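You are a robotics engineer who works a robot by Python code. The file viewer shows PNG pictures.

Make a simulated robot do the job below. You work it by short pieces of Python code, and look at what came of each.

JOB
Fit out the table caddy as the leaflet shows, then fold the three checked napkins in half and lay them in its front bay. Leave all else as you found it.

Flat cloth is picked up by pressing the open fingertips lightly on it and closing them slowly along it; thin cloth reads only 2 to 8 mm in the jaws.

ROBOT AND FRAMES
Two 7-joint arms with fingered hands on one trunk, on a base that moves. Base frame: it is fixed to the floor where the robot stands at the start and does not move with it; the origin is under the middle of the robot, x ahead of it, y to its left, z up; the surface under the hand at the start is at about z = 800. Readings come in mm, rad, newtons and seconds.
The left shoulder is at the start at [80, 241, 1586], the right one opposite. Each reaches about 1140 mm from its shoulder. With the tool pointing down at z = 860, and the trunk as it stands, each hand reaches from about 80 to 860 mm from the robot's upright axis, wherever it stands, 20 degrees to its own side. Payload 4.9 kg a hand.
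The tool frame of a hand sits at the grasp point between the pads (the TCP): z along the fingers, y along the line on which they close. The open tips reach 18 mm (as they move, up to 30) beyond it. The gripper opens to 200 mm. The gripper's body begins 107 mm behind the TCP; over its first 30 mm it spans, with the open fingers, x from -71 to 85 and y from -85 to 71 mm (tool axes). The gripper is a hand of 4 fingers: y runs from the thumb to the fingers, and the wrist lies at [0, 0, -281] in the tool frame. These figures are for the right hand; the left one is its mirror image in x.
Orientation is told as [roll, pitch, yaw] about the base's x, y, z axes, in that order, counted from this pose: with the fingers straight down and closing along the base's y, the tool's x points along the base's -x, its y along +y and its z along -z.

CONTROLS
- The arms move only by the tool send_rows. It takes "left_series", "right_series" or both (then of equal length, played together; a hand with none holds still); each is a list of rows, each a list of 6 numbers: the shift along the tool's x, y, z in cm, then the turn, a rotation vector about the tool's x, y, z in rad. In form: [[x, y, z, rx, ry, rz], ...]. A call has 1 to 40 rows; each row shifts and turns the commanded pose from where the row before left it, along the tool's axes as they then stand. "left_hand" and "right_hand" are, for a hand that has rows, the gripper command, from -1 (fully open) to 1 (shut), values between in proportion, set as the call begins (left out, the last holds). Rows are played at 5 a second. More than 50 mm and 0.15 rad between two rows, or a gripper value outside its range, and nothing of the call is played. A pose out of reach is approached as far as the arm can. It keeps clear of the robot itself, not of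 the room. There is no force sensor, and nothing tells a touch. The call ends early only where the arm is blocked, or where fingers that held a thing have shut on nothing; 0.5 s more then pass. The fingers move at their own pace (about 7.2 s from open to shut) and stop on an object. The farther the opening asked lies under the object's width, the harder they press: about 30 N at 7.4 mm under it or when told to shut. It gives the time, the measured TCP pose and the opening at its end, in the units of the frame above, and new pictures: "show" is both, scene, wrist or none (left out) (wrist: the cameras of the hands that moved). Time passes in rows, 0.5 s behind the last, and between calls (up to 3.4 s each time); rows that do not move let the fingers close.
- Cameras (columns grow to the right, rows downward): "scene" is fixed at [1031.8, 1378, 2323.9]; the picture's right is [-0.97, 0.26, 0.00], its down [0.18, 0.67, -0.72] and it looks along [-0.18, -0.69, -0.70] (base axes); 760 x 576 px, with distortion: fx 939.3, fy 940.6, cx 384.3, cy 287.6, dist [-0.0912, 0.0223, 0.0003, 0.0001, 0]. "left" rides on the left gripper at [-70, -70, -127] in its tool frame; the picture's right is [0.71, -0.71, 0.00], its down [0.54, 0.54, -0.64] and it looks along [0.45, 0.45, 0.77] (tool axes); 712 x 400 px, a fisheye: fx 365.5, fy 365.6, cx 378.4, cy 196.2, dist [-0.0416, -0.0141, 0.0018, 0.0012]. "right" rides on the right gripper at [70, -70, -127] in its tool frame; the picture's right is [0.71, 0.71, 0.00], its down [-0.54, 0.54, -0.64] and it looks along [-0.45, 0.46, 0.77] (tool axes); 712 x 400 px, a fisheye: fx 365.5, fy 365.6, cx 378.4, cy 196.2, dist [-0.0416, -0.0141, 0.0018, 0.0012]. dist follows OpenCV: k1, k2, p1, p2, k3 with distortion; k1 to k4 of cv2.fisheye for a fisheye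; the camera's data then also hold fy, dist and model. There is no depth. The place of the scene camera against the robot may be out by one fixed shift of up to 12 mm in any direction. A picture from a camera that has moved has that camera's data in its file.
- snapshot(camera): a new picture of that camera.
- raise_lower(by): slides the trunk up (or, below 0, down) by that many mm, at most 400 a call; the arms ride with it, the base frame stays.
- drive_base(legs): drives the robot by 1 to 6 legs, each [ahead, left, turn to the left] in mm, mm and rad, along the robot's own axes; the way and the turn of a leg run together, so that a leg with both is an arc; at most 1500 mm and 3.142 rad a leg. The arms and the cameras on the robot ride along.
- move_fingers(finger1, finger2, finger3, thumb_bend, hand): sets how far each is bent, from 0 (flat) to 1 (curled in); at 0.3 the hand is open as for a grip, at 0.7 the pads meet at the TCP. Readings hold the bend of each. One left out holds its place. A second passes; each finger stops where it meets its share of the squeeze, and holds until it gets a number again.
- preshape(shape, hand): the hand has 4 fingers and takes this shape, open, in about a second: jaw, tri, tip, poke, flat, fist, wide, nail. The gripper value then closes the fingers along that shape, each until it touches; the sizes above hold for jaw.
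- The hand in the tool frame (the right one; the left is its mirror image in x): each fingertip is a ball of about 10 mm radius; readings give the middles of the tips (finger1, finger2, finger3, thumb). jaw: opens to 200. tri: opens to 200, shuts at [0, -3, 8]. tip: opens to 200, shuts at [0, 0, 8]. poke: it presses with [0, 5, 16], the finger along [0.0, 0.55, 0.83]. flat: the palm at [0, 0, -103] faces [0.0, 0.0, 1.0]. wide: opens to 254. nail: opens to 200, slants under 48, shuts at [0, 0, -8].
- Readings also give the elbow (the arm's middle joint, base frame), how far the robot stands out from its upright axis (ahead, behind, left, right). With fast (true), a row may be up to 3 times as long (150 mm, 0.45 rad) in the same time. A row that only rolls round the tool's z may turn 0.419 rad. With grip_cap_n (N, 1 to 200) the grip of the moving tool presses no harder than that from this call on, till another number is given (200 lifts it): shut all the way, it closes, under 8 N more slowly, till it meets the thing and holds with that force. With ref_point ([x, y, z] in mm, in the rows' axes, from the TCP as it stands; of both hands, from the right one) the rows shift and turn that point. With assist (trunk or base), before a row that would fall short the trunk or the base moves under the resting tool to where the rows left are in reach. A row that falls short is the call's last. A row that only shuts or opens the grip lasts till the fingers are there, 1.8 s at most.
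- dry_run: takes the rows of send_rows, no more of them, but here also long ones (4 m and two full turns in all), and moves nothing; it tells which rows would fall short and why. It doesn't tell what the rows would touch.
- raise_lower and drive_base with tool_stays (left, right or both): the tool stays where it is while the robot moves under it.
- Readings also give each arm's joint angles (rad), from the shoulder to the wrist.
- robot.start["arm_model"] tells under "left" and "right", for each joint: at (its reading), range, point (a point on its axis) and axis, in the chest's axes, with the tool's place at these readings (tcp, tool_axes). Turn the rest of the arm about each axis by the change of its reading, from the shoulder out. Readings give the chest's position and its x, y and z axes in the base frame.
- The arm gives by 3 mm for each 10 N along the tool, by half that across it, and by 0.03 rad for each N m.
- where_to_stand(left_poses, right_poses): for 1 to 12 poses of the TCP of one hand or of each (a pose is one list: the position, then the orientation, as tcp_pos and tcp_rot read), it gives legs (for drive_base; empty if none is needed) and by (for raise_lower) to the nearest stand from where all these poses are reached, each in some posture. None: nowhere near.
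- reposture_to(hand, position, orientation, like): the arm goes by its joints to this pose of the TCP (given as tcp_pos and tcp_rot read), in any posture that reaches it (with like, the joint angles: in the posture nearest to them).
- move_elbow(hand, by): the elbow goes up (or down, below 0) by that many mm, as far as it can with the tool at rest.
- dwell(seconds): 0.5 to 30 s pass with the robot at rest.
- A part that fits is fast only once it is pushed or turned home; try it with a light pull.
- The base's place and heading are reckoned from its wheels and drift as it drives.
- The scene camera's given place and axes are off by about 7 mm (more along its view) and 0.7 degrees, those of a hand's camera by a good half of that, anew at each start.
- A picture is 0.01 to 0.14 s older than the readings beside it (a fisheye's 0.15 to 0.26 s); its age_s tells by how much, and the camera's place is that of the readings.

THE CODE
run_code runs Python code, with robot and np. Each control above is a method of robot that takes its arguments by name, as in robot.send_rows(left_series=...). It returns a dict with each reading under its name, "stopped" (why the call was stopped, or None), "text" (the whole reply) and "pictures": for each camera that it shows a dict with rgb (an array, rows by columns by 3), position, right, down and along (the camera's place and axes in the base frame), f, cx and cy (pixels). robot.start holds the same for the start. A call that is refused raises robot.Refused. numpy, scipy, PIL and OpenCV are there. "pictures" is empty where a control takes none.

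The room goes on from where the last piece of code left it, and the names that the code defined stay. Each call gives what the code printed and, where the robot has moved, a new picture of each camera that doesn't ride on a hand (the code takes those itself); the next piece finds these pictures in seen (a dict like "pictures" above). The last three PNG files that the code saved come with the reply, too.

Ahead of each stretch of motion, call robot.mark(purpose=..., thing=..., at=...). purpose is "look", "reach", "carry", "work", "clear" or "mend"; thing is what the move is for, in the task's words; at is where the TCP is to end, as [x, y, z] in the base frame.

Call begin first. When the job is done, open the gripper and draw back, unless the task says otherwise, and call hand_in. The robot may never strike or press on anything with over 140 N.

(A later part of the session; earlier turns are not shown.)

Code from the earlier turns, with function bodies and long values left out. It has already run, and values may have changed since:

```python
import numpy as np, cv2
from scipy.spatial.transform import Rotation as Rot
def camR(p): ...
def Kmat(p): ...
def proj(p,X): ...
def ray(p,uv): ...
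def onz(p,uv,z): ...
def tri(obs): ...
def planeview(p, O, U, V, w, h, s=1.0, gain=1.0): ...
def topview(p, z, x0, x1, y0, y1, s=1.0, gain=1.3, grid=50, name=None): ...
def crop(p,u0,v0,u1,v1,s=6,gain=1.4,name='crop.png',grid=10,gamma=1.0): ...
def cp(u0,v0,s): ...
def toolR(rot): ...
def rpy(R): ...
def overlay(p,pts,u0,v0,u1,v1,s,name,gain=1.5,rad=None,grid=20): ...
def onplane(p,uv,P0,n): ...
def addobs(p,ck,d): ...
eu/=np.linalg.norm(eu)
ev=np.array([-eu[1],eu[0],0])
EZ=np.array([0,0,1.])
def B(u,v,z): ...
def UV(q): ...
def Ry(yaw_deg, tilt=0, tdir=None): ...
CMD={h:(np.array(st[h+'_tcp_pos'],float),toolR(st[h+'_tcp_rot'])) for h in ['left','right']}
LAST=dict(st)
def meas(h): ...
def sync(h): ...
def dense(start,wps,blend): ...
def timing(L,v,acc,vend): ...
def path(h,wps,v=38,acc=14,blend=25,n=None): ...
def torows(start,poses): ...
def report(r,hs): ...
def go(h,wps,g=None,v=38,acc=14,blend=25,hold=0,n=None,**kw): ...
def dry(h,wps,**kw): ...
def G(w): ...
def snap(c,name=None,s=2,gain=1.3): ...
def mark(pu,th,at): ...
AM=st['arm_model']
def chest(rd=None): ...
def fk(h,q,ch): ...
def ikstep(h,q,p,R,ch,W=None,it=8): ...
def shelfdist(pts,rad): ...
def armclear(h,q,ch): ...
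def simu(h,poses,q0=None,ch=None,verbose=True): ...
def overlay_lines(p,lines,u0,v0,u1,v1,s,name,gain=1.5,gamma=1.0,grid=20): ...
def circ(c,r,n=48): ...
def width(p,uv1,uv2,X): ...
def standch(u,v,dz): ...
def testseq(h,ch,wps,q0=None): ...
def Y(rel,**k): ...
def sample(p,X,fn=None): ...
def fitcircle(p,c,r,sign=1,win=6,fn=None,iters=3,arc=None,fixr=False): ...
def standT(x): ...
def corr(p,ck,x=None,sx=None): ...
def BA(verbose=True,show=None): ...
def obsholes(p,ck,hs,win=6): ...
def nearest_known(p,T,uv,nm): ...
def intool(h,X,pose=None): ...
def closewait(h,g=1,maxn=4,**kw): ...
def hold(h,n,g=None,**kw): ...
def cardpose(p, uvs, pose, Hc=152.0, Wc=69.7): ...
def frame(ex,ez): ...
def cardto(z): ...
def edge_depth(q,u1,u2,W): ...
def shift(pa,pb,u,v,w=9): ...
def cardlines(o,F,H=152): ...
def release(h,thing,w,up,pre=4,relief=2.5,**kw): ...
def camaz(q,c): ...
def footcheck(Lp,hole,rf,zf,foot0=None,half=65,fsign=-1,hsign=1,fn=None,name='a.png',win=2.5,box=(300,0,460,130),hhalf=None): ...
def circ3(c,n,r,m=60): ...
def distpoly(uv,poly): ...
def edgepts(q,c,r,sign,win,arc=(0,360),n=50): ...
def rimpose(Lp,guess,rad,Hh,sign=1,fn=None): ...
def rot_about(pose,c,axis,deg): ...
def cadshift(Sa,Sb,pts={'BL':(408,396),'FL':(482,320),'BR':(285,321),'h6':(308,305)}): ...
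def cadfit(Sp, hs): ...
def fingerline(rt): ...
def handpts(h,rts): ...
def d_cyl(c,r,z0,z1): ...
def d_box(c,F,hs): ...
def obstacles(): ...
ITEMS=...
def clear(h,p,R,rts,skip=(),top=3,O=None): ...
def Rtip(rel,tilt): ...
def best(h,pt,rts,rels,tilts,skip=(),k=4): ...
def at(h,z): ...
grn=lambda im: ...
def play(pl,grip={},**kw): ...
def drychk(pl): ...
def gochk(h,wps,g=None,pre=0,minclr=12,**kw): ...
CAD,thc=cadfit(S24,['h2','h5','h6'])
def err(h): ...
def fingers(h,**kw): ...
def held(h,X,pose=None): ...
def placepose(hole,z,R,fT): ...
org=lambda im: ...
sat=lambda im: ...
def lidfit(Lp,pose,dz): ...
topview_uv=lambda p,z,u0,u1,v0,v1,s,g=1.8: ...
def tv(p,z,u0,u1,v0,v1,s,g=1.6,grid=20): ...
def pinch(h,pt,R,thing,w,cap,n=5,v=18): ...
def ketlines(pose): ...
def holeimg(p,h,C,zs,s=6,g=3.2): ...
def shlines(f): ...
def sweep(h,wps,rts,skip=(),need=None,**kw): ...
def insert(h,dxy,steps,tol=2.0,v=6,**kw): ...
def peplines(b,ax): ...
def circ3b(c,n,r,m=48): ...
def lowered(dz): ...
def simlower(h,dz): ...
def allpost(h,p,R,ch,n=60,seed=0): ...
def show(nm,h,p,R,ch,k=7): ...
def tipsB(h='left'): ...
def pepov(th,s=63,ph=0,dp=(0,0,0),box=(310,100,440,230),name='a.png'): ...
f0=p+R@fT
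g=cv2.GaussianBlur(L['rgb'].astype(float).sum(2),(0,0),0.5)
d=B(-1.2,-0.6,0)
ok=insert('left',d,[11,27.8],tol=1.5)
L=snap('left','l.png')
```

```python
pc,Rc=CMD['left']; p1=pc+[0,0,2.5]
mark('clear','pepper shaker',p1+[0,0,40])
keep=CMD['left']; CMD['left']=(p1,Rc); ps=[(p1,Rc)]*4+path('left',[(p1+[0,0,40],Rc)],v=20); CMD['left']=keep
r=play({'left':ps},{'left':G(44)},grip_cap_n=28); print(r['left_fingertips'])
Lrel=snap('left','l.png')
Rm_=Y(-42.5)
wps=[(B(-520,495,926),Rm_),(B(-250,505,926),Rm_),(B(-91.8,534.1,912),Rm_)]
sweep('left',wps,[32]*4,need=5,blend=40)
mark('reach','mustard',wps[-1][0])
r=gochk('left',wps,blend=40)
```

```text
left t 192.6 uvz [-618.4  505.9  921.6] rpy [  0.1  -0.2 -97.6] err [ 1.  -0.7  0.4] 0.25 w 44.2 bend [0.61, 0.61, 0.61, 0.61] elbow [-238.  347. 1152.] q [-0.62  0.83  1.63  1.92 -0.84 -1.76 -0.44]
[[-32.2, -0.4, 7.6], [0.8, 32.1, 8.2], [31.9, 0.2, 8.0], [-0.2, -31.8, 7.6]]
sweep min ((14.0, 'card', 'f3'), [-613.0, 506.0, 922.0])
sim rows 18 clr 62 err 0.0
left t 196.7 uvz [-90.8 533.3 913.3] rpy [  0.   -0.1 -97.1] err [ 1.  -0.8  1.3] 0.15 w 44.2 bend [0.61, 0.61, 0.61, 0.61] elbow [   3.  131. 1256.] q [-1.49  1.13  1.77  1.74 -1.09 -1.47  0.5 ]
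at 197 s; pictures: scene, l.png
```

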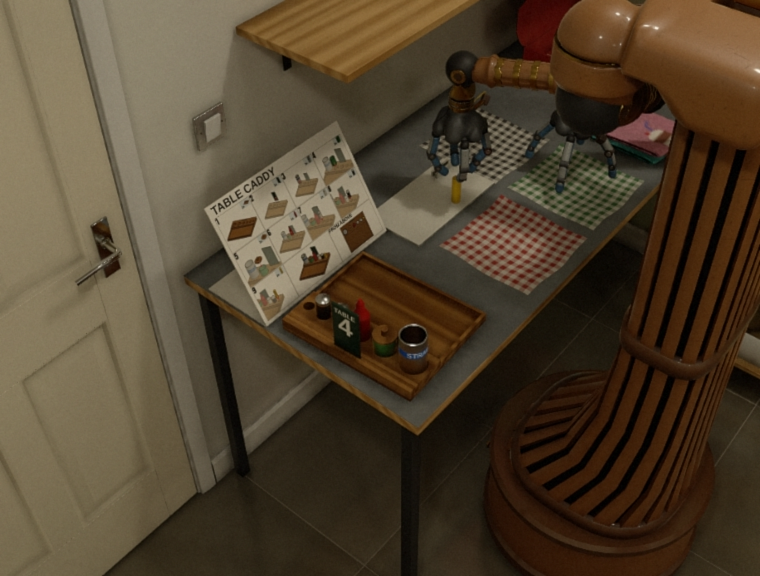

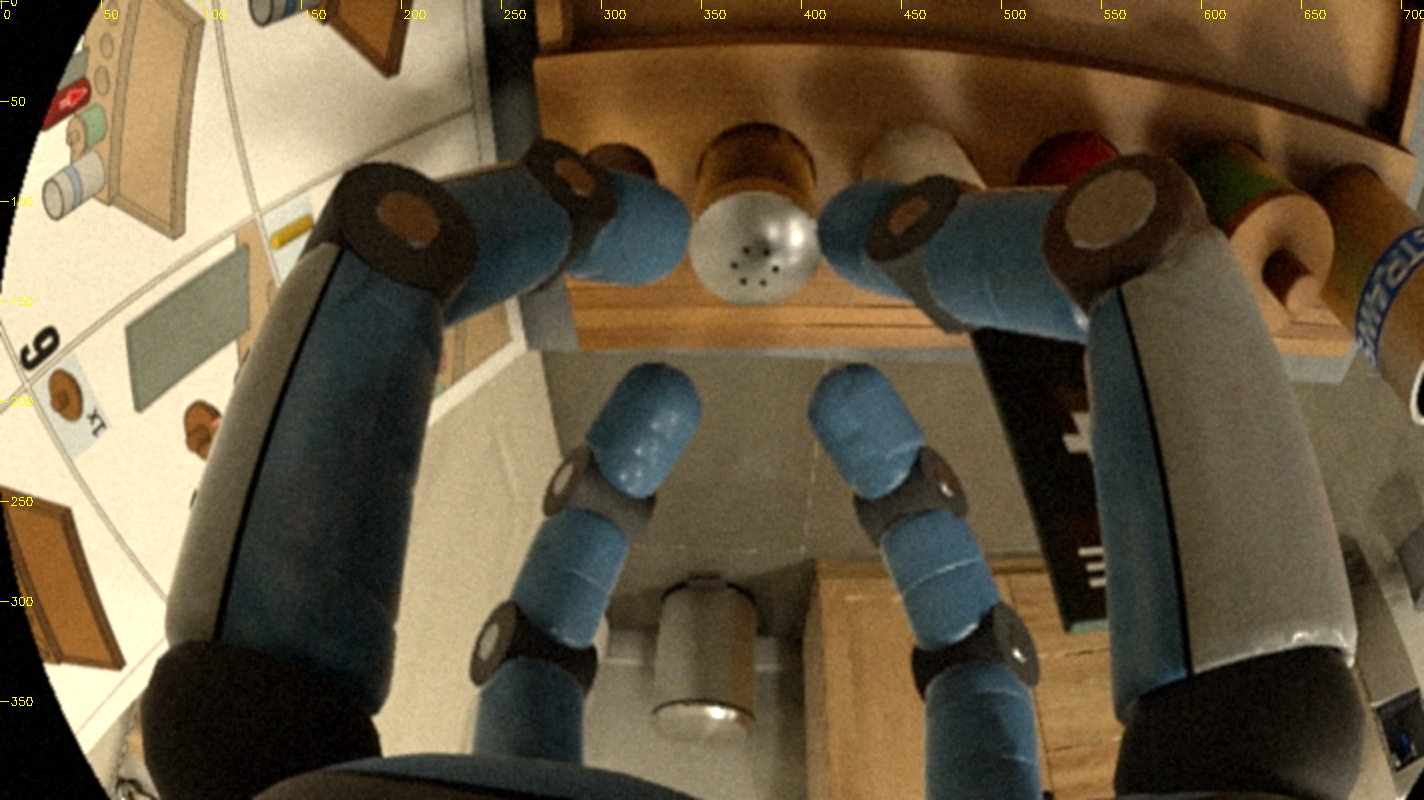

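```python
L=snap('left','b.png'); q=corr(L,'left')
m0=B(-91.3,534.1,880)
ct,rr,e=fitcircle(q,m0,11.3,-1,3,arc=(0,360),fixr=False,fn=None) if False else (m0,11.3,0)
overlay_lines(q,[circ(m0,11.3),circ(m0-[0,0,74],11.3)],320,20,440,170,6,'a.png',1.3,1.0,10);
```

```text
at 197 s; pictures: b.png, a.png
```

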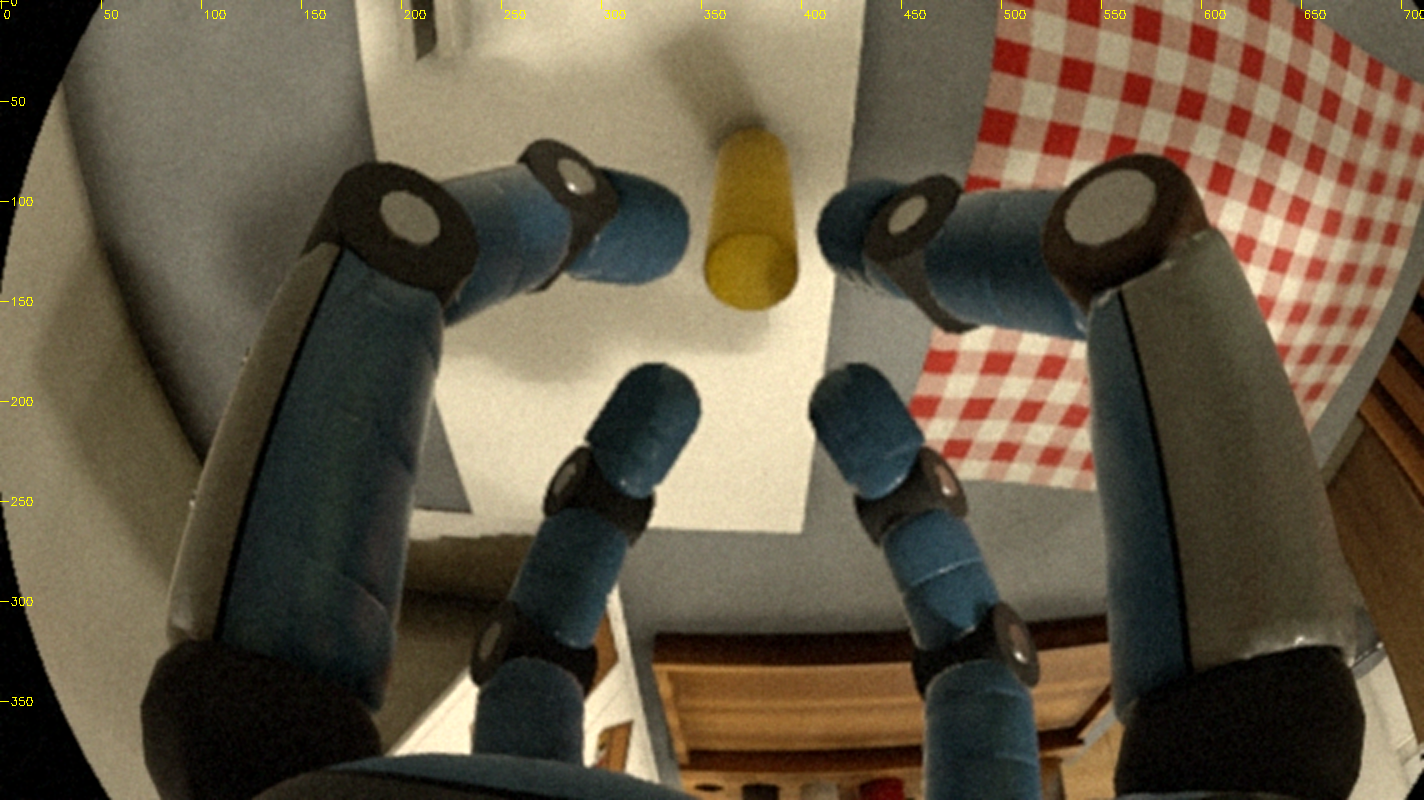

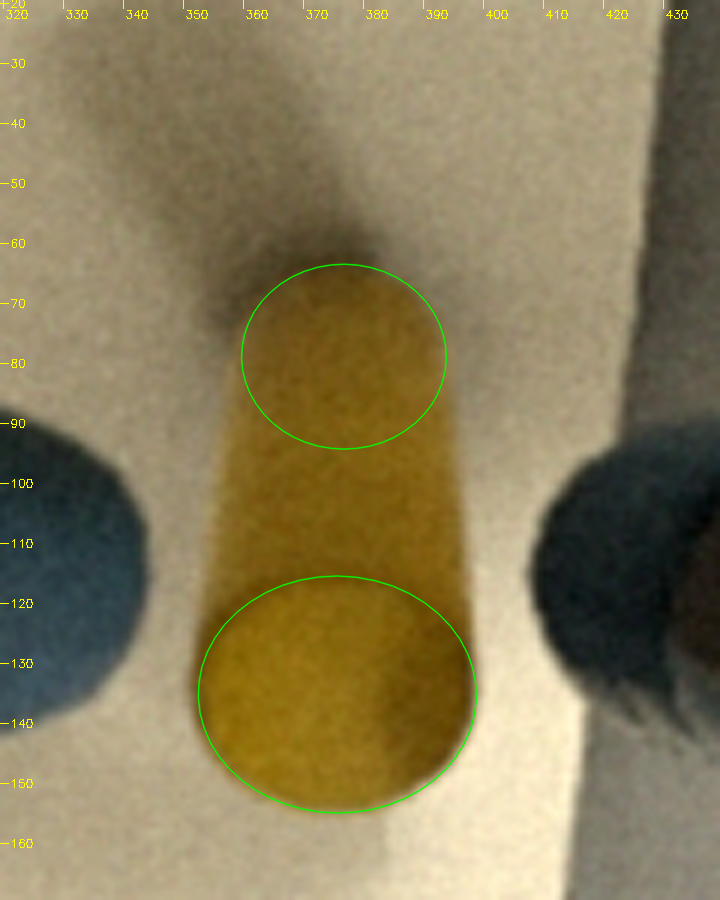

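```python
mc=B(-91.3,534.4,873)
r=pinch('left',mc,Rm_,'mustard',38,9,n=6,v=16)
```

```text
sim rows 4 clr 70 err 0.0
left t 197.9 uvz [-91.4 535.  881.5] rpy [  0.   -0.1 -97. ] err [ 0.8 -0.2  1.8] 0.24 w 37.2 bend [0.63, 0.63, 0.63, 0.62] elbow [  -6.  134. 1241.] q [-1.48  1.09  1.79  1.69 -1.06 -1.43  0.52]
off [-0.1  0.6  0.5]
left t 200.0 uvz [-91.1 534.1 881. ] rpy [  0.   -0.2 -97. ] err [ 1.1 -0.5  1.3] 0.31 w 19.6 bend [0.66, 0.66, 0.66, 0.66] elbow [  -5.  133. 1241.] q [-1.48  1.09  1.79  1.69 -1.05 -1.43  0.52]
[[-18.9, 0.2, 7.8], [0.3, 19.2, 7.8], [19.2, 0.1, 7.8], [0.1, -18.5, 8.0]]
at 200 s; pictures: scene
```

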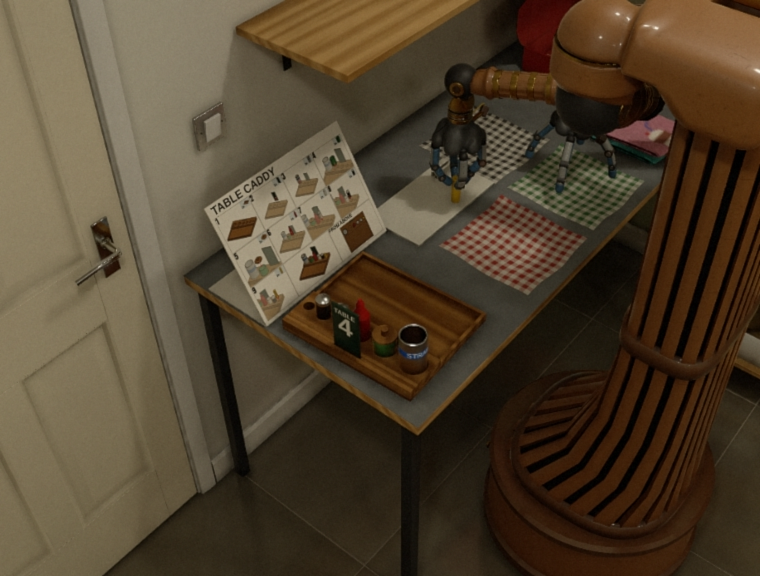

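```python
L=snap('left','b.png'); q=corr(L,'left'); m0=B(-91.3,534.4,880)
overlay_lines(q,[circ(m0,11.3),circ(m0-[0,0,74],11.3)],320,50,440,200,6,'a.png',1.3,1.0,10); print(LAST['left_fingertips'])
```

```text
[[-18.9, 0.2, 7.8], [0.3, 19.2, 7.8], [19.2, 0.1, 7.8], [0.1, -18.5, 8.0]]
at 200 s; pictures: b.png, a.png
```

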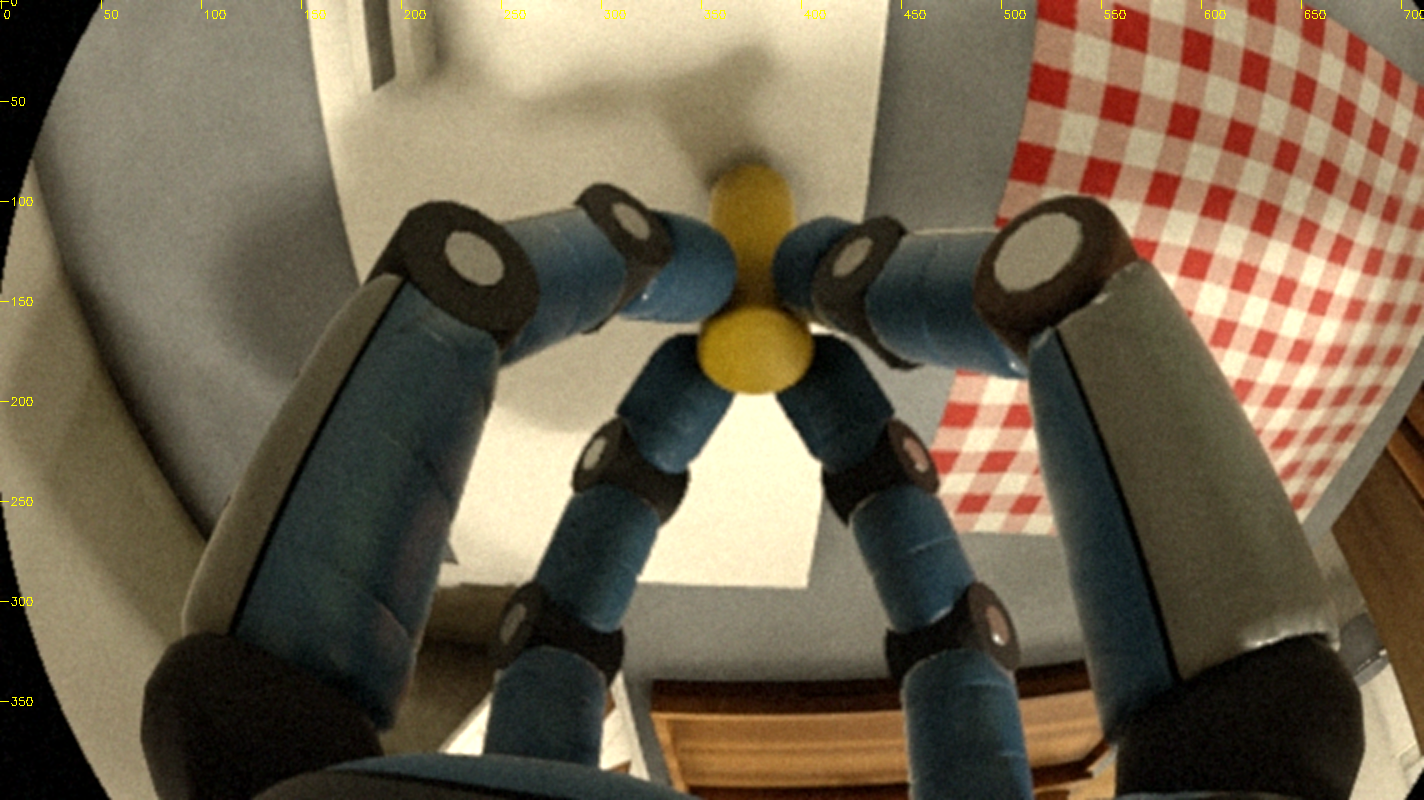

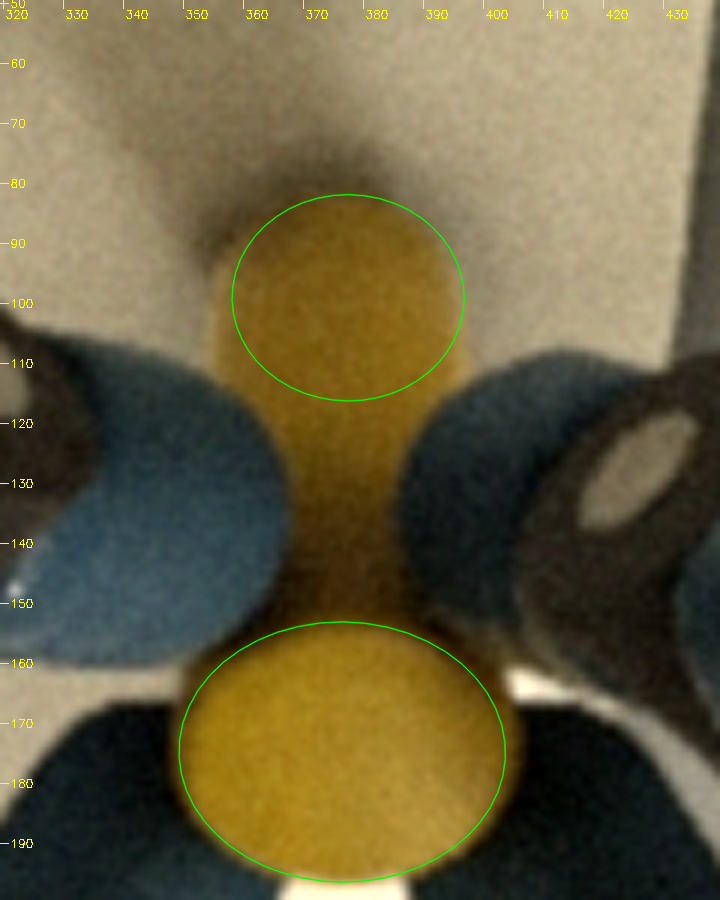

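```python
fT=held('left',B(-91.3,535.7,806)); print(fT.round(1)); ITEMS.pop('must')
Rm=meas('left')[1]; Rh=Rot.from_rotvec(-eu*np.radians(1.0)).as_matrix()@CMD['left'][1]; Rmm=Rot.from_rotvec(-eu*np.radians(1.0)).as_matrix()@Rm
print(UV(Rmm@(held('left',B(-91.3,534.0,880))-fT)).round(1))
CAD['h6']=CAD['h6']+B(-0.2,-0.8,0)
pe=placepose('h6',836.5,Rmm,fT)-B(0.8,-0.3,0.6)
p0=CMD['left'][0]
wps=[(p0+[0,0,42],CMD['left'][1]),(B(-300,525,925),Rh),(B(-530,548,924),Rh),(pe+B(12,0,8),Rh),(pe,Rh)]
sweep('left',wps,[19]*4,need=5,blend=40)
mark('carry','mustard',pe)
r=gochk('left',wps,blend=40,v=36); print(r['left_fingertips'])
```

```text
[-0.7  1.2 75. ]
[-0.  -0.4 74. ]
sweep min ((15.7, 'pepdome', 'th'), [-621.0, 550.0, 911.0])
sim rows 19 clr 52 err 0.0
left t 204.3 uvz [-620.4  548.8  912. ] rpy [ -0.5   0.6 -97.2] err [ 0.4 -1.3  1.1] 0.23 w 20.0 bend [0.67, 0.66, 0.66, 0.66] elbow [-247.  371. 1173.] q [-0.56  0.88  1.6   1.78 -0.9  -1.69 -0.38]
[[-18.9, 0.2, 7.8], [0.3, 19.2, 7.8], [19.2, 0.1, 7.8], [0.1, -18.5, 8.0]]
at 204 s; pictures: scene
```

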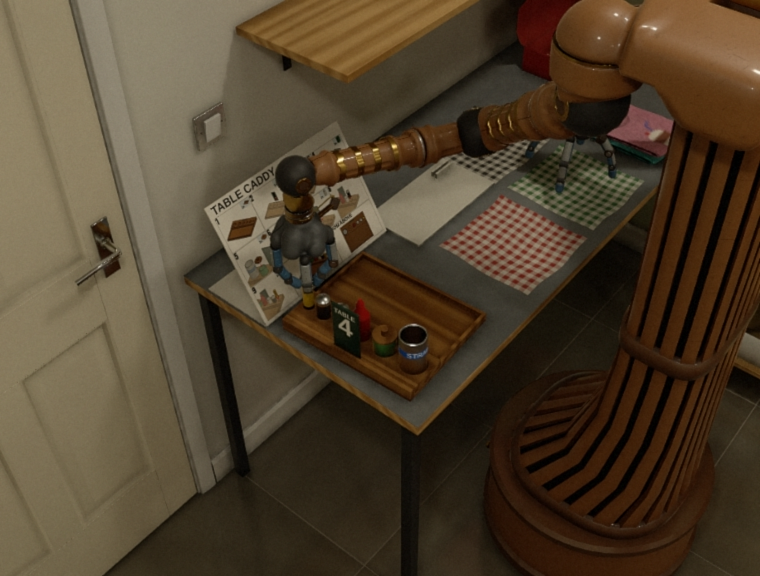

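```python
L=snap('left','l.png'); p,R=meas('left'); f0=p+R@fT; print('pred foot',UV(f0).round(1))
ch_,cf=footcheck(L,'h6',11.3,f0[2],f0,half=70,fsign=-1,box=(330,40,430,140),win=1.6)
crop(L,330,40,430,140,9,2.2,'b.png',10,0.8);
```

```text
pred foot [-620.8  549.1  837. ]
hole [-620.2  549.   830.9] vs model [ 0. -1.  0.] 0.02 foot [-620.9  548.4  837. ] 0.2 need [ 0.7  0.6 -6.1]
at 204 s; pictures: l.png, a.png, b.png
```

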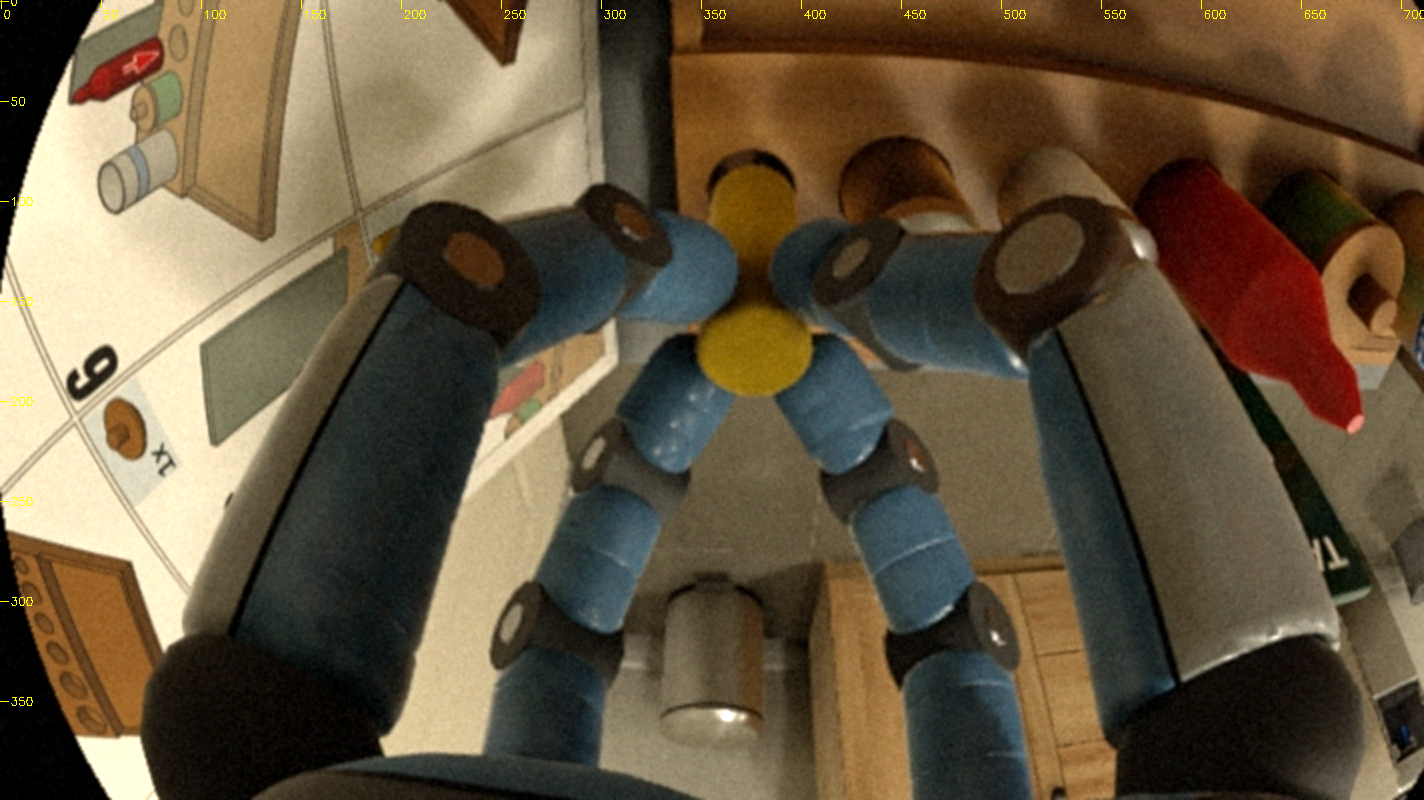

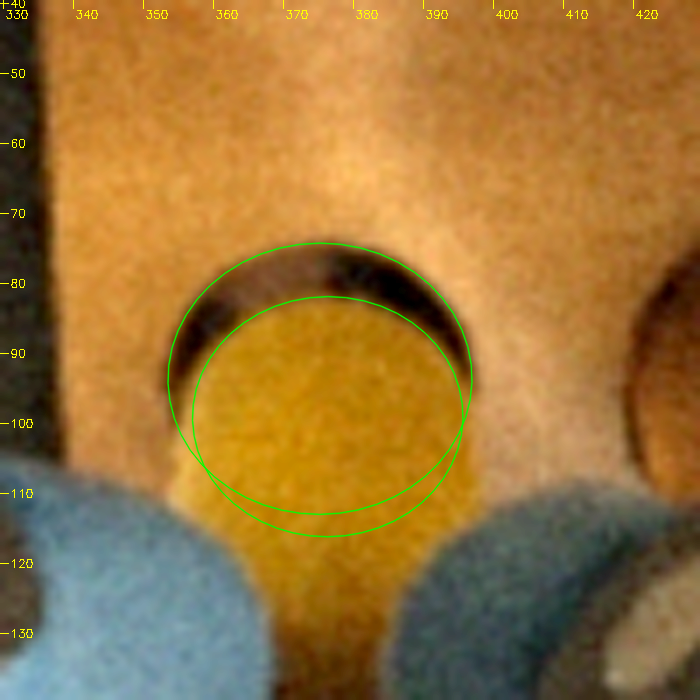

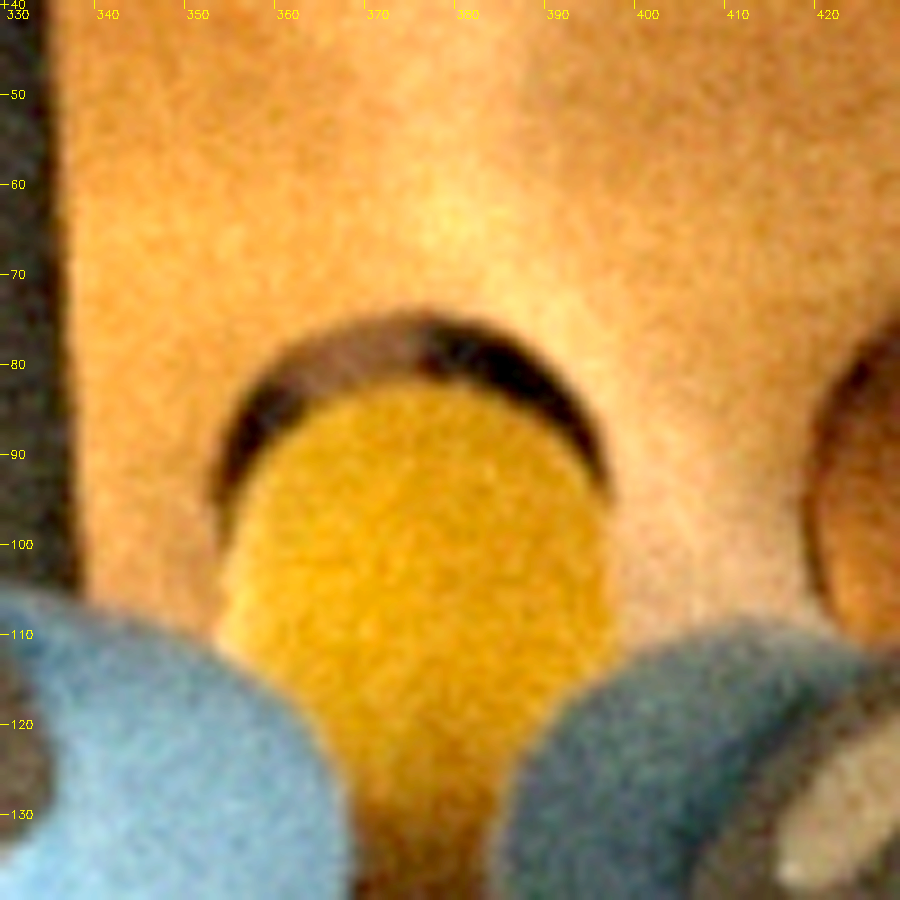

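```python
d=B(0.8,0.5,0)
mark('carry','mustard',CMD['left'][0]+d-[0,0,27.5])
ok=insert('left',d,[12,27.8],tol=1.5); print(ok)
L=snap('left','l.png')
```

```text
left t 205.1 uvz [-619.1  550.1  899.5] rpy [ -0.5   0.7 -97.2] err [ 0.9 -0.5  0.6] 0.17 w 20.0 bend [0.67, 0.66, 0.66, 0.66] elbow [-248.  368. 1168.] q [-0.56  0.87  1.61  1.76 -0.89 -1.67 -0.36]
  step 12 dz err -0.5 [[-18.9, 0.2, 7.8], [0.3, 19.2, 7.8], [19.2, 0.1, 7.8], [0.1, -18.5, 8.0]]
left t 206.2 uvz [-619.3  550.3  884.1] rpy [ -0.5   0.6 -97.2] err [ 0.7 -0.3  1. ] 0.23 w 20.0 bend [0.67, 0.66, 0.66, 0.66] elbow [-250.  364. 1163.] q [-0.56  0.86  1.62  1.74 -0.87 -1.65 -0.35]
  step 27.8 dz err -0.1 [[-18.9, 0.2, 7.8], [0.3, 19.2, 7.8], [19.2, 0.1, 7.8], [0.1, -18.5, 8.0]]
True
at 206 s; pictures: scene, l.png
```

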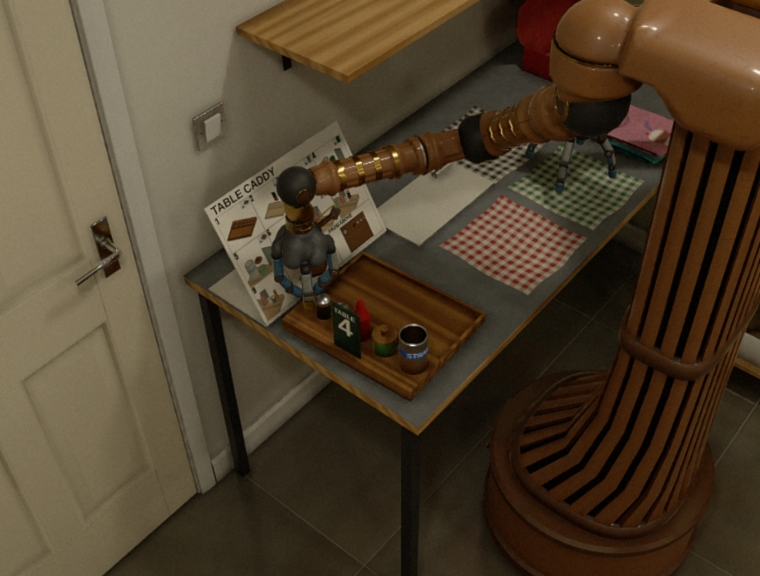

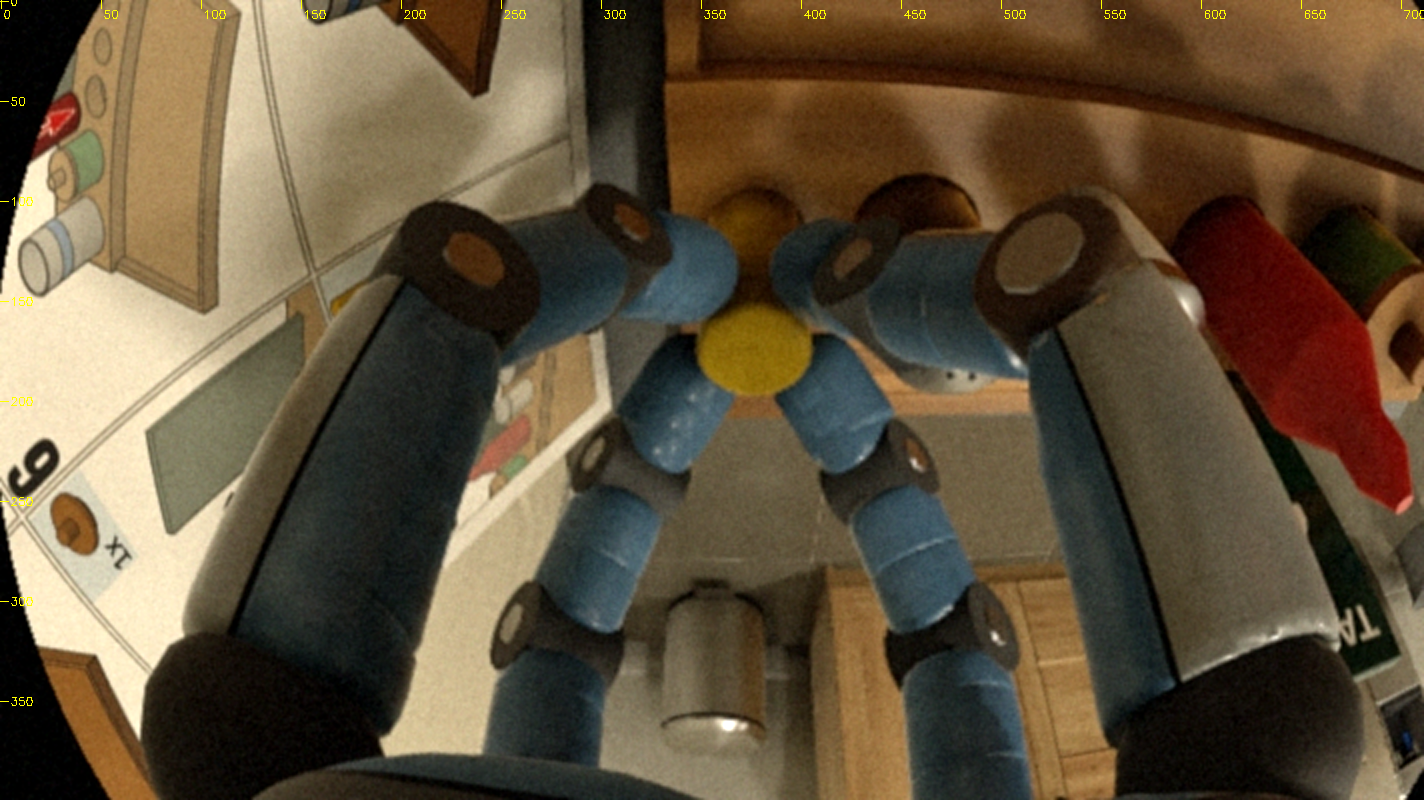

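```python
pc,Rc=CMD['left']; mark('carry','mustard',pc-[0,0,2.5])
r=play({'left':[(pc-[0,0,2.5],Rc)]})
pc,Rc=CMD['left']; p1=pc+[0,0,2]
mark('clear','mustard',p1+[0,0,40])
keep=CMD['left']; CMD['left']=(p1,Rc); ps=[(p1,Rc)]*4+path('left',[(p1+[0,0,40],Rc)],v=20); CMD['left']=keep
r=play({'left':ps},{'left':G(36)},grip_cap_n=28); print(r['left_fingertips'])
L=snap('left','l.png')
```

```text
left t 206.8 uvz [-619.1  549.6  882.4] rpy [ -0.5   0.6 -97.2] err [ 0.8 -0.9  1.8] 0.23 w 20.2 bend [0.67, 0.66, 0.67, 0.66] elbow [-250.  363. 1162.] q [-0.56  0.86  1.62  1.74 -0.87 -1.65 -0.35]
left t 208.6 uvz [-619.1  549.3  923.1] rpy [ -0.4   0.6 -97.2] err [ 0.8 -1.3  0.5] 0.32 w 36.6 bend [0.63, 0.63, 0.63, 0.63] elbow [-245.  373. 1175.] q [-0.56  0.89  1.58  1.8  -0.92 -1.71 -0.38]
[[-27.3, -0.1, 8.0], [0.6, 27.0, 7.8], [27.6, -0.3, 8.0], [-0.4, -27.8, 8.2]]
at 209 s; pictures: scene, l.png
```

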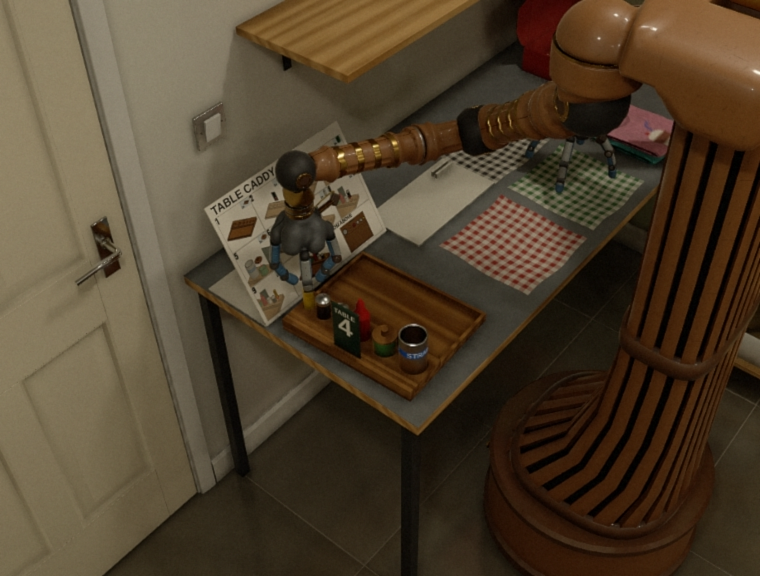

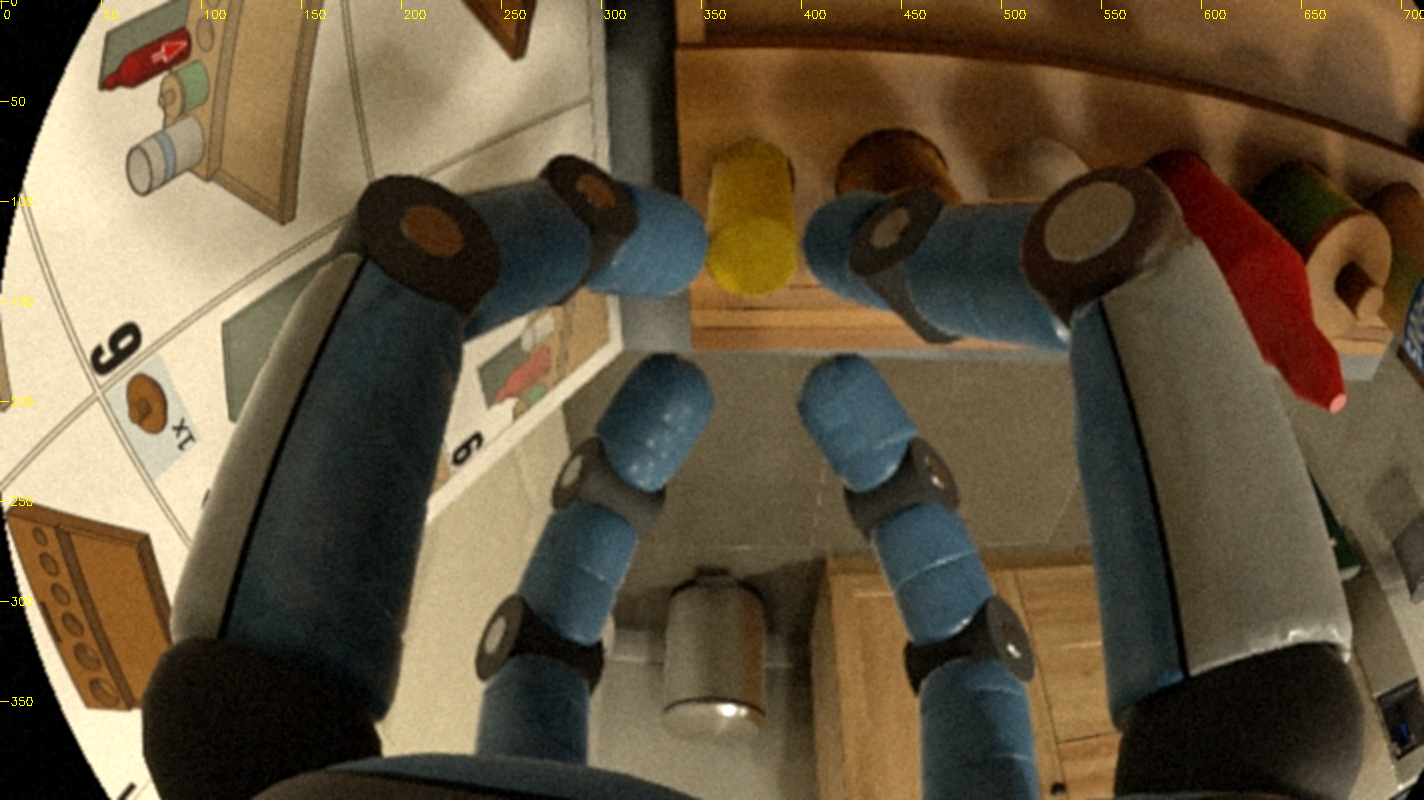

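```python
ITEMS['must']=(CAD['h6'],12,885)
NAP={'red':(-122.0,335.0,0.0),'green':(173.0,336.0,0.0),'black':(173.0,630.0,0.0)}
A_=108.0
def pairpose(u,v,z,ang,relL,relR,tilt=0,a=A_):
    c=B(u,v,z); d=np.cos(np.radians(ang))*eu+np.sin(np.radians(ang))*ev
    Rt=Rot.from_rotvec(d*np.radians(tilt)).as_matrix()
    return (c-d*a,Rt@Y(relL+ang)),(c+d*a,Rt@Y(relR+ang))
def segd(a0,a1,b0,b1):
    s=np.linspace(0,1,12)[:,None]; P_=a0+s*(a1-a0); Q_=b0+s*(b1-b0); return np.linalg.norm(P_[:,None]-Q_[None],axis=2).min()
def metrics(qL,qR,ch):
    PL=fk('left',qL,ch); PR=fk('right',qR,ch); l=PL[2]; r_=PR[2]
    aa=min(segd(l[i],l[j],r_[k],r_[m]) for i,j in((1,3),(3,5)) for k,m in((1,3),(3,5)))-110
    ax0=np.r_[LAST['robot x, y, heading'][:2],600]; ax1=ax0+[0,0,ch[0][2]-750]
    tr=[min(segd(x[1]*.4+x[3]*.6,x[3],ax0,ax1),segd(x[3],x[5],ax0,ax1))-188 for x in (l,r_)]
    return aa,tr[0],tr[1]
def interp_keys(keys,step=30):
    out=[]
    for (n0,k0),(n1,k1) in zip(keys[:-1],keys[1:]):
        k0=np.array(k0,float);k1=np.array(k1,float); n=int(max(2,np.ceil(max(np.linalg.norm(k1[:3]-k0[:3])/step,abs(k1[3]-k0[3])/7,abs(k1[4]-k0[4])/7))))
        out+=[(n1,k0+(k1-k0)*i/n) for i in range(1,n+1)]
    return out
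def cyc(nm,tilt=25):
    u,v,a=NAP[nm]
    ks=[(nm+' pre',(u,v,860,a,0)),(nm+' grasp',(u,v,818,a,0)),('lift',(u,v,940,a,0))]
    if nm=='black': ks+=[('via0',(0,470,940,10,0))]
    ks+=[('via',(-250,400,940,45,0)),('over',(-552,398,935,93,0)),('lay',(-440,404,828,93,tilt)),('up',(-420,400,890,93,10)),('back',(-250,400,900,45,0))]
    return ks
def runsim(qL,qR,ch,relL,relR,order=('red','green','black'),verbose=True):
    keys=[('s',(*NAP[order[0]][:2],880,0,0))]+sum([cyc(n) for n in order],[]); lim=np.array(AM['left']['range']); rows=[]; 
    for nm,k in interp_keys(keys):
        pl,pr=pairpose(k[0],k[1],k[2],k[3],relL,relR,k[4])
        qL,eL=ikstep('left',qL,*pl,ch); qR,eR=ikstep('right',qR,*pr,ch)
        mL=np.minimum(qL-lim[:,0],lim[:,1]-qL); mR=np.minimum(qR-lim[:,0],lim[:,1]-qR)
        rows.append((nm,qL,qR,max(eL,eR),mL.min(),mR.min(),min(armclear('left',qL,ch),armclear('right',qR,ch)),*metrics(qL,qR,ch)))
    if verbose:
        i=0
        while i<len(rows):
            j=i
            while j+1<len(rows) and rows[j+1][0]==rows[i][0]: j+=1
            g=rows[i:j+1]; print('%-12s'%g[0][0],g[-1][1].round(1),g[-1][2].round(1),'err %.3f mL %.2f mR %.2f shelf %d arms %d trunk %d %d'%(max(x[3] for x in g),*[min(x[k] for x in g) for k in range(4,10)])); i=j+1
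    return [max(x[3] for x in rows)]+[min(x[k] for x in rows) for k in range(4,10)]
print(UV(eu*0+Rot.from_rotvec(ev*np.radians(25)).as_matrix()@EZ).round(2),'<- tool back direction for tilt +25 at ang 90')
ch=lowered(-75)
pl,pr=pairpose(*NAP['red'][:2],880,0,-90,-90)
show('red','left',*pl,ch,9); show('red','right',*pr,ch,9)
```

```text
[ 0.42 -0.    0.91] <- tool back direction for tilt +25 at ang 90
red left 27
    [ 0.56  1.27 -2.36  2.17  0.82 -1.17  1.89] [-589.  423. 1350.] 106
    [ 1.3   0.58 -2.26  2.17  0.44 -1.75  1.13] [-596.  144. 1123.] 217
    [ 0.28 -0.36 -0.61  2.17 -0.21 -1.86  0.23] [-331.  -59. 1081.] 217
    [-0.06 -0.3  -0.36  2.17 -0.11 -1.88  0.37] [-380.  -42. 1073.] 217
    [-0.33 -0.28 -0.16  2.17 -0.04 -1.89  0.46] [-411.  -27. 1071.] 217
    [-1.14 -0.32  0.48  2.17  0.15 -1.88  0.72] [-494.   27. 1076.] 217
    [-1.83  1.05  2.27  2.17 -0.74 -1.39 -0.62] [ -20.   -7. 1265.] 217
    [-1.58  1.29  2.38  2.17 -0.82 -1.14 -0.89] [  32.   82. 1359.] 217
    [-1.34  1.49  2.52  2.17 -0.83 -0.9  -1.15] [  35.  182. 1440.] 216
red right 23
    [-1.71  1.04  2.32  2.22 -0.7  -1.4  -0.79] [-281.   34. 1262.] 217
    [-0.65 -0.35  0.21  2.22  0.08 -1.87  0.47] [ 169.  -28. 1077.] 217
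    [-0.45 -0.34  0.07  2.22  0.02 -1.88  0.4 ] [ 143.  -40. 1076.] 217
    [ 0.18 -0.38 -0.4   2.22 -0.15 -1.86  0.15] [  53.  -67. 1081.] 217
    [ 0.28 -0.4  -0.46  2.22 -0.18 -1.86  0.11] [  37.  -69. 1084.] 217
    [ 0.37 -0.41 -0.52  2.22 -0.21 -1.85  0.07] [  21.  -72. 1087.] 217
    [ 1.43 -1.04 -0.82  2.22 -0.69 -1.4  -0.79] [-280.   33. 1261.] 217
    [ 1.3   0.78 -2.3   2.22  0.55 -1.63  1.21] [ 366.  169. 1173.] 217
    [ 0.85  1.17 -2.37  2.22  0.74 -1.28  1.67] [ 373.  346. 1310.] 151
at 209 s; pictures: none, as the robot has not moved
```

```python
def solve(h,pose,ch,like):
    q,e=ikstep(h,np.array(like,float),*pose,ch,it=40); return q
res=[]
for dz in (-60,-90,-130):
  ch=lowered(dz)
  for relL,nmL,likeL in [(-90,'down',[-0.33,-0.28,-0.16,2.17,0,-1.89,0.46]),(-90,'down2',[-1.14,-0.32,0.48,2.17,0.15,-1.88,0.72]),(90,'down',[-0.33,-0.28,-0.16,2.17,0,-1.89,-2.68]),(90,'outer',[1.1,0.8,-2.28,2.17,0.6,-1.58,-1.8]),(-90,'outer',[1.1,0.8,-2.28,2.17,0.6,-1.58,1.35])]:
    pl,pr=pairpose(*NAP['red'][:2],880,0,relL,-90)
    qL=solve('left',pl,ch,likeL); qR=solve('right',pr,ch,[1.3,0.78,-2.3,2.22,0.55,-1.63,1.21])
    m=runsim(qL,qR,ch,relL,-90,verbose=False); print(dz,relL,nmL,np.round(m,2))
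```

```text
-60 -90 down [  0.02   0.03   0.07 -11.81  86.54 -79.64  82.96]
-60 -90 down2 [  0.02   0.03   0.07  22.6   86.5  -39.26  82.96]
-60 90 down [   0.02    0.04    0.07   17.2    86.54 -138.72   82.96]
-60 90 outer [  0.     0.03   0.07 -11.76  86.54 123.9   82.96]
-60 -90 outer [  0.     0.03   0.07 -11.7   86.54 123.86  82.96]
-90 -90 down [   0.06    0.03    0.05   26.02   70.95 -139.98   96.09]
-90 -90 down2 [   0.05    0.03    0.05   26.02   71.59 -140.57   96.09]
-90 90 down [   0.08    0.03    0.05   26.02   89.36 -183.49   96.09]
-90 90 outer [  0.     0.03   0.05  -8.07  89.48 139.3   96.09]
-90 -90 outer [  0.     0.03   0.05  -8.4   89.47 139.64  96.09]
-130 -90 down [   0.16    0.03    0.03   30.5    91.1  -178.39  108.75]
-130 -90 down2 [   0.22    0.03    0.03   30.5    13.16 -133.56  108.75]
-130 90 down [   0.19    0.      0.03   30.5    10.57 -140.34  108.75]
-130 90 outer [  0.     0.04   0.03  -3.32  91.19 156.77 108.75]
-130 -90 outer [  0.     0.04   0.03  -3.67  91.19 156.87 108.75]
at 209 s; pictures: none, as the robot has not moved
```

```python
ch=lowered(-110)
pl,pr=pairpose(*NAP['red'][:2],880,0,90,-90)
qL=solve('left',pl,ch,[1.25,0.55,-2.2,2.17,0.4,-1.75,-2.0]); qR=solve('right',pr,ch,[1.3,0.78,-2.3,2.22,0.55,-1.63,1.21])
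print(runsim(qL,qR,ch,90,-90))
```

```text
red pre      [ 1.3  0.6 -2.2  2.2  0.5 -1.8 -2. ] [ 1.3  0.8 -2.3  2.2  0.6 -1.7  1.2] err 0.000 mL 0.20 mR 0.28 shelf 222 arms 106 trunk 167 198
red grasp    [ 1.3  0.6 -2.3  2.1  0.4 -1.7 -2. ] [ 1.3  0.8 -2.3  2.2  0.5 -1.6  1.2] err 0.000 mL 0.27 mR 0.23 shelf 241 arms 106 trunk 167 197
lift         [ 1.1  0.7 -2.1  2.3  0.6 -1.9 -1.9] [ 1.3  0.8 -2.1  2.4  0.7 -1.8  1.2] err 0.000 mL 0.08 mR 0.16 shelf 191 arms 106 trunk 167 197
via          [ 1.6  0.7 -2.2  2.4  0.5 -1.9 -1.4] [ 0.5  0.8 -1.7  1.9  0.9 -1.7  0.6] err 0.000 mL 0.08 mR 0.16 shelf 68 arms 106 trunk 178 211
over         [ 1.8  1.2 -2.3  2.4  0.8 -1.4 -0.8] [-0.6  1.2 -1.4  0.7  1.1 -1.4 -0.3] err 0.000 mL 0.03 mR 0.28 shelf 51 arms 91 trunk 200 102
lay          [ 1.4  0.8 -2.5  2.2  0.3 -1.9 -0.3] [ 0.   0.8 -1.5  1.3  1.  -1.  -0.4] err 0.000 mL 0.10 mR 0.65 shelf 64 arms 90 trunk 177 121
up           [ 1.5  0.9 -2.4  2.4  0.5 -1.8 -0.4] [-0.1  0.9 -1.5  1.4  1.  -1.3 -0.2] err 0.000 mL 0.13 mR 0.67 shelf 89 arms 93 trunk 182 172
back         [ 1.2  1.  -2.3  2.4  0.7 -1.6 -1. ] [ 0.6  0.8 -1.7  1.9  0.8 -1.7  0.5] err 0.000 mL 0.15 mR 0.29 shelf 93 arms 103 trunk 183 185
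green pre    [-0.   0.8 -1.6  1.7  0.8 -1.6 -1.4] [ 1.8  1.1 -2.3  2.2  0.8 -1.3  0.6] err 0.000 mL 0.22 mR 0.05 shelf 106 arms 106 trunk 152 226
green grasp  [-0.   0.7 -1.7  1.6  0.7 -1.5 -1.5] [ 1.8  1.1 -2.3  2.1  0.8 -1.3  0.6] err 0.000 mL 0.44 mR 0.05 shelf 186 arms 106 trunk 146 289
lift         [-0.   0.8 -1.6  1.8  0.9 -1.7 -1.4] [ 1.8  1.2 -2.1  2.3  0.9 -1.4  0.6] err 0.000 mL 0.27 mR 0.04 shelf 149 arms 106 trunk 150 292
via          [ 1.3  1.  -2.2  2.4  0.7 -1.7 -1. ] [ 0.5  0.9 -1.7  1.9  0.9 -1.7  0.6] err 0.000 mL 0.13 mR 0.11 shelf 68 arms 106 trunk 163 243
over         [ 1.8  1.3 -2.3  2.4  0.8 -1.4 -0.8] [-0.6  1.2 -1.4  0.7  1.2 -1.4 -0.3] err 0.000 mL 0.04 mR 0.34 shelf 49 arms 92 trunk 206 104
lay          [ 1.4  0.8 -2.5  2.2  0.4 -1.9 -0.3] [ 0.   0.8 -1.5  1.3  1.  -1.  -0.3] err 0.000 mL 0.11 mR 0.68 shelf 62 arms 92 trunk 177 123
up           [ 1.5  0.9 -2.4  2.4  0.5 -1.8 -0.4] [-0.1  1.  -1.5  1.4  1.  -1.3 -0.2] err 0.000 mL 0.13 mR 0.71 shelf 81 arms 95 trunk 182 177
back         [ 1.2  1.  -2.3  2.4  0.7 -1.6 -1. ] [ 0.5  0.8 -1.7  1.9  0.8 -1.7  0.6] err 0.000 mL 0.15 mR 0.35 shelf 86 arms 104 trunk 183 190
black pre    [-0.2  1.1 -1.5  0.9  1.1 -1.3 -2. ] [ 1.2  0.9 -1.7  1.5  1.  -1.5  0.4] err 0.000 mL 0.25 mR 0.35 shelf 42 arms 106 trunk 163 239
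black grasp  [-0.2  1.  -1.5  0.8  1.1 -1.2 -2.1] [ 1.1  0.9 -1.7  1.4  0.9 -1.4  0.4] err 0.000 mL 0.73 mR 0.58 shelf 54 arms 106 trunk 149 280
lift         [-0.1  1.1 -1.5  1.1  1.1 -1.4 -1.9] [ 1.2  1.  -1.6  1.6  1.  -1.6  0.4] err 0.000 mL 0.57 mR 0.43 shelf -6 arms 106 trunk 157 284
via0         [ 0.5  1.  -1.8  2.   1.  -1.6 -1.4] [ 1.3  0.9 -1.8  2.1  0.9 -1.7  0.7] err 0.000 mL 0.38 mR 0.30 shelf 3 arms 106 trunk 193 279
via          [ 1.2  1.  -2.2  2.4  0.8 -1.6 -1. ] [ 0.5  0.9 -1.7  1.9  0.9 -1.7  0.6] err 0.000 mL 0.13 mR 0.27 shelf 60 arms 106 trunk 201 237
over         [ 1.8  1.3 -2.3  2.4  0.8 -1.4 -0.8] [-0.6  1.2 -1.4  0.7  1.1 -1.4 -0.3] err 0.000 mL 0.04 mR 0.30 shelf 51 arms 91 trunk 206 103
lay          [ 1.4  0.8 -2.5  2.2  0.4 -1.9 -0.3] [ 0.   0.8 -1.5  1.3  1.  -1.  -0.4] err 0.000 mL 0.11 mR 0.66 shelf 63 arms 91 trunk 177 122
up           [ 1.5  0.9 -2.4  2.4  0.5 -1.8 -0.4] [-0.1  1.  -1.5  1.4  1.  -1.3 -0.2] err 0.000 mL 0.13 mR 0.68 shelf 87 arms 94 trunk 182 174
back         [ 1.2  1.  -2.3  2.4  0.7 -1.6 -1. ] [ 0.6  0.8 -1.7  1.9  0.8 -1.7  0.5] err 0.000 mL 0.15 mR 0.31 shelf 91 arms 104 trunk 183 186
[np.float64(8.797804269265558e-05), np.float64(0.033215316406382644), np.float64(0.04429363226143179), np.float64(-6.684429126431787), np.float64(90.340086333821), np.float64(146.3492416488741), np.float64(102.89328106336984)]
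at 209 s; pictures: none, as the robot has not moved
```

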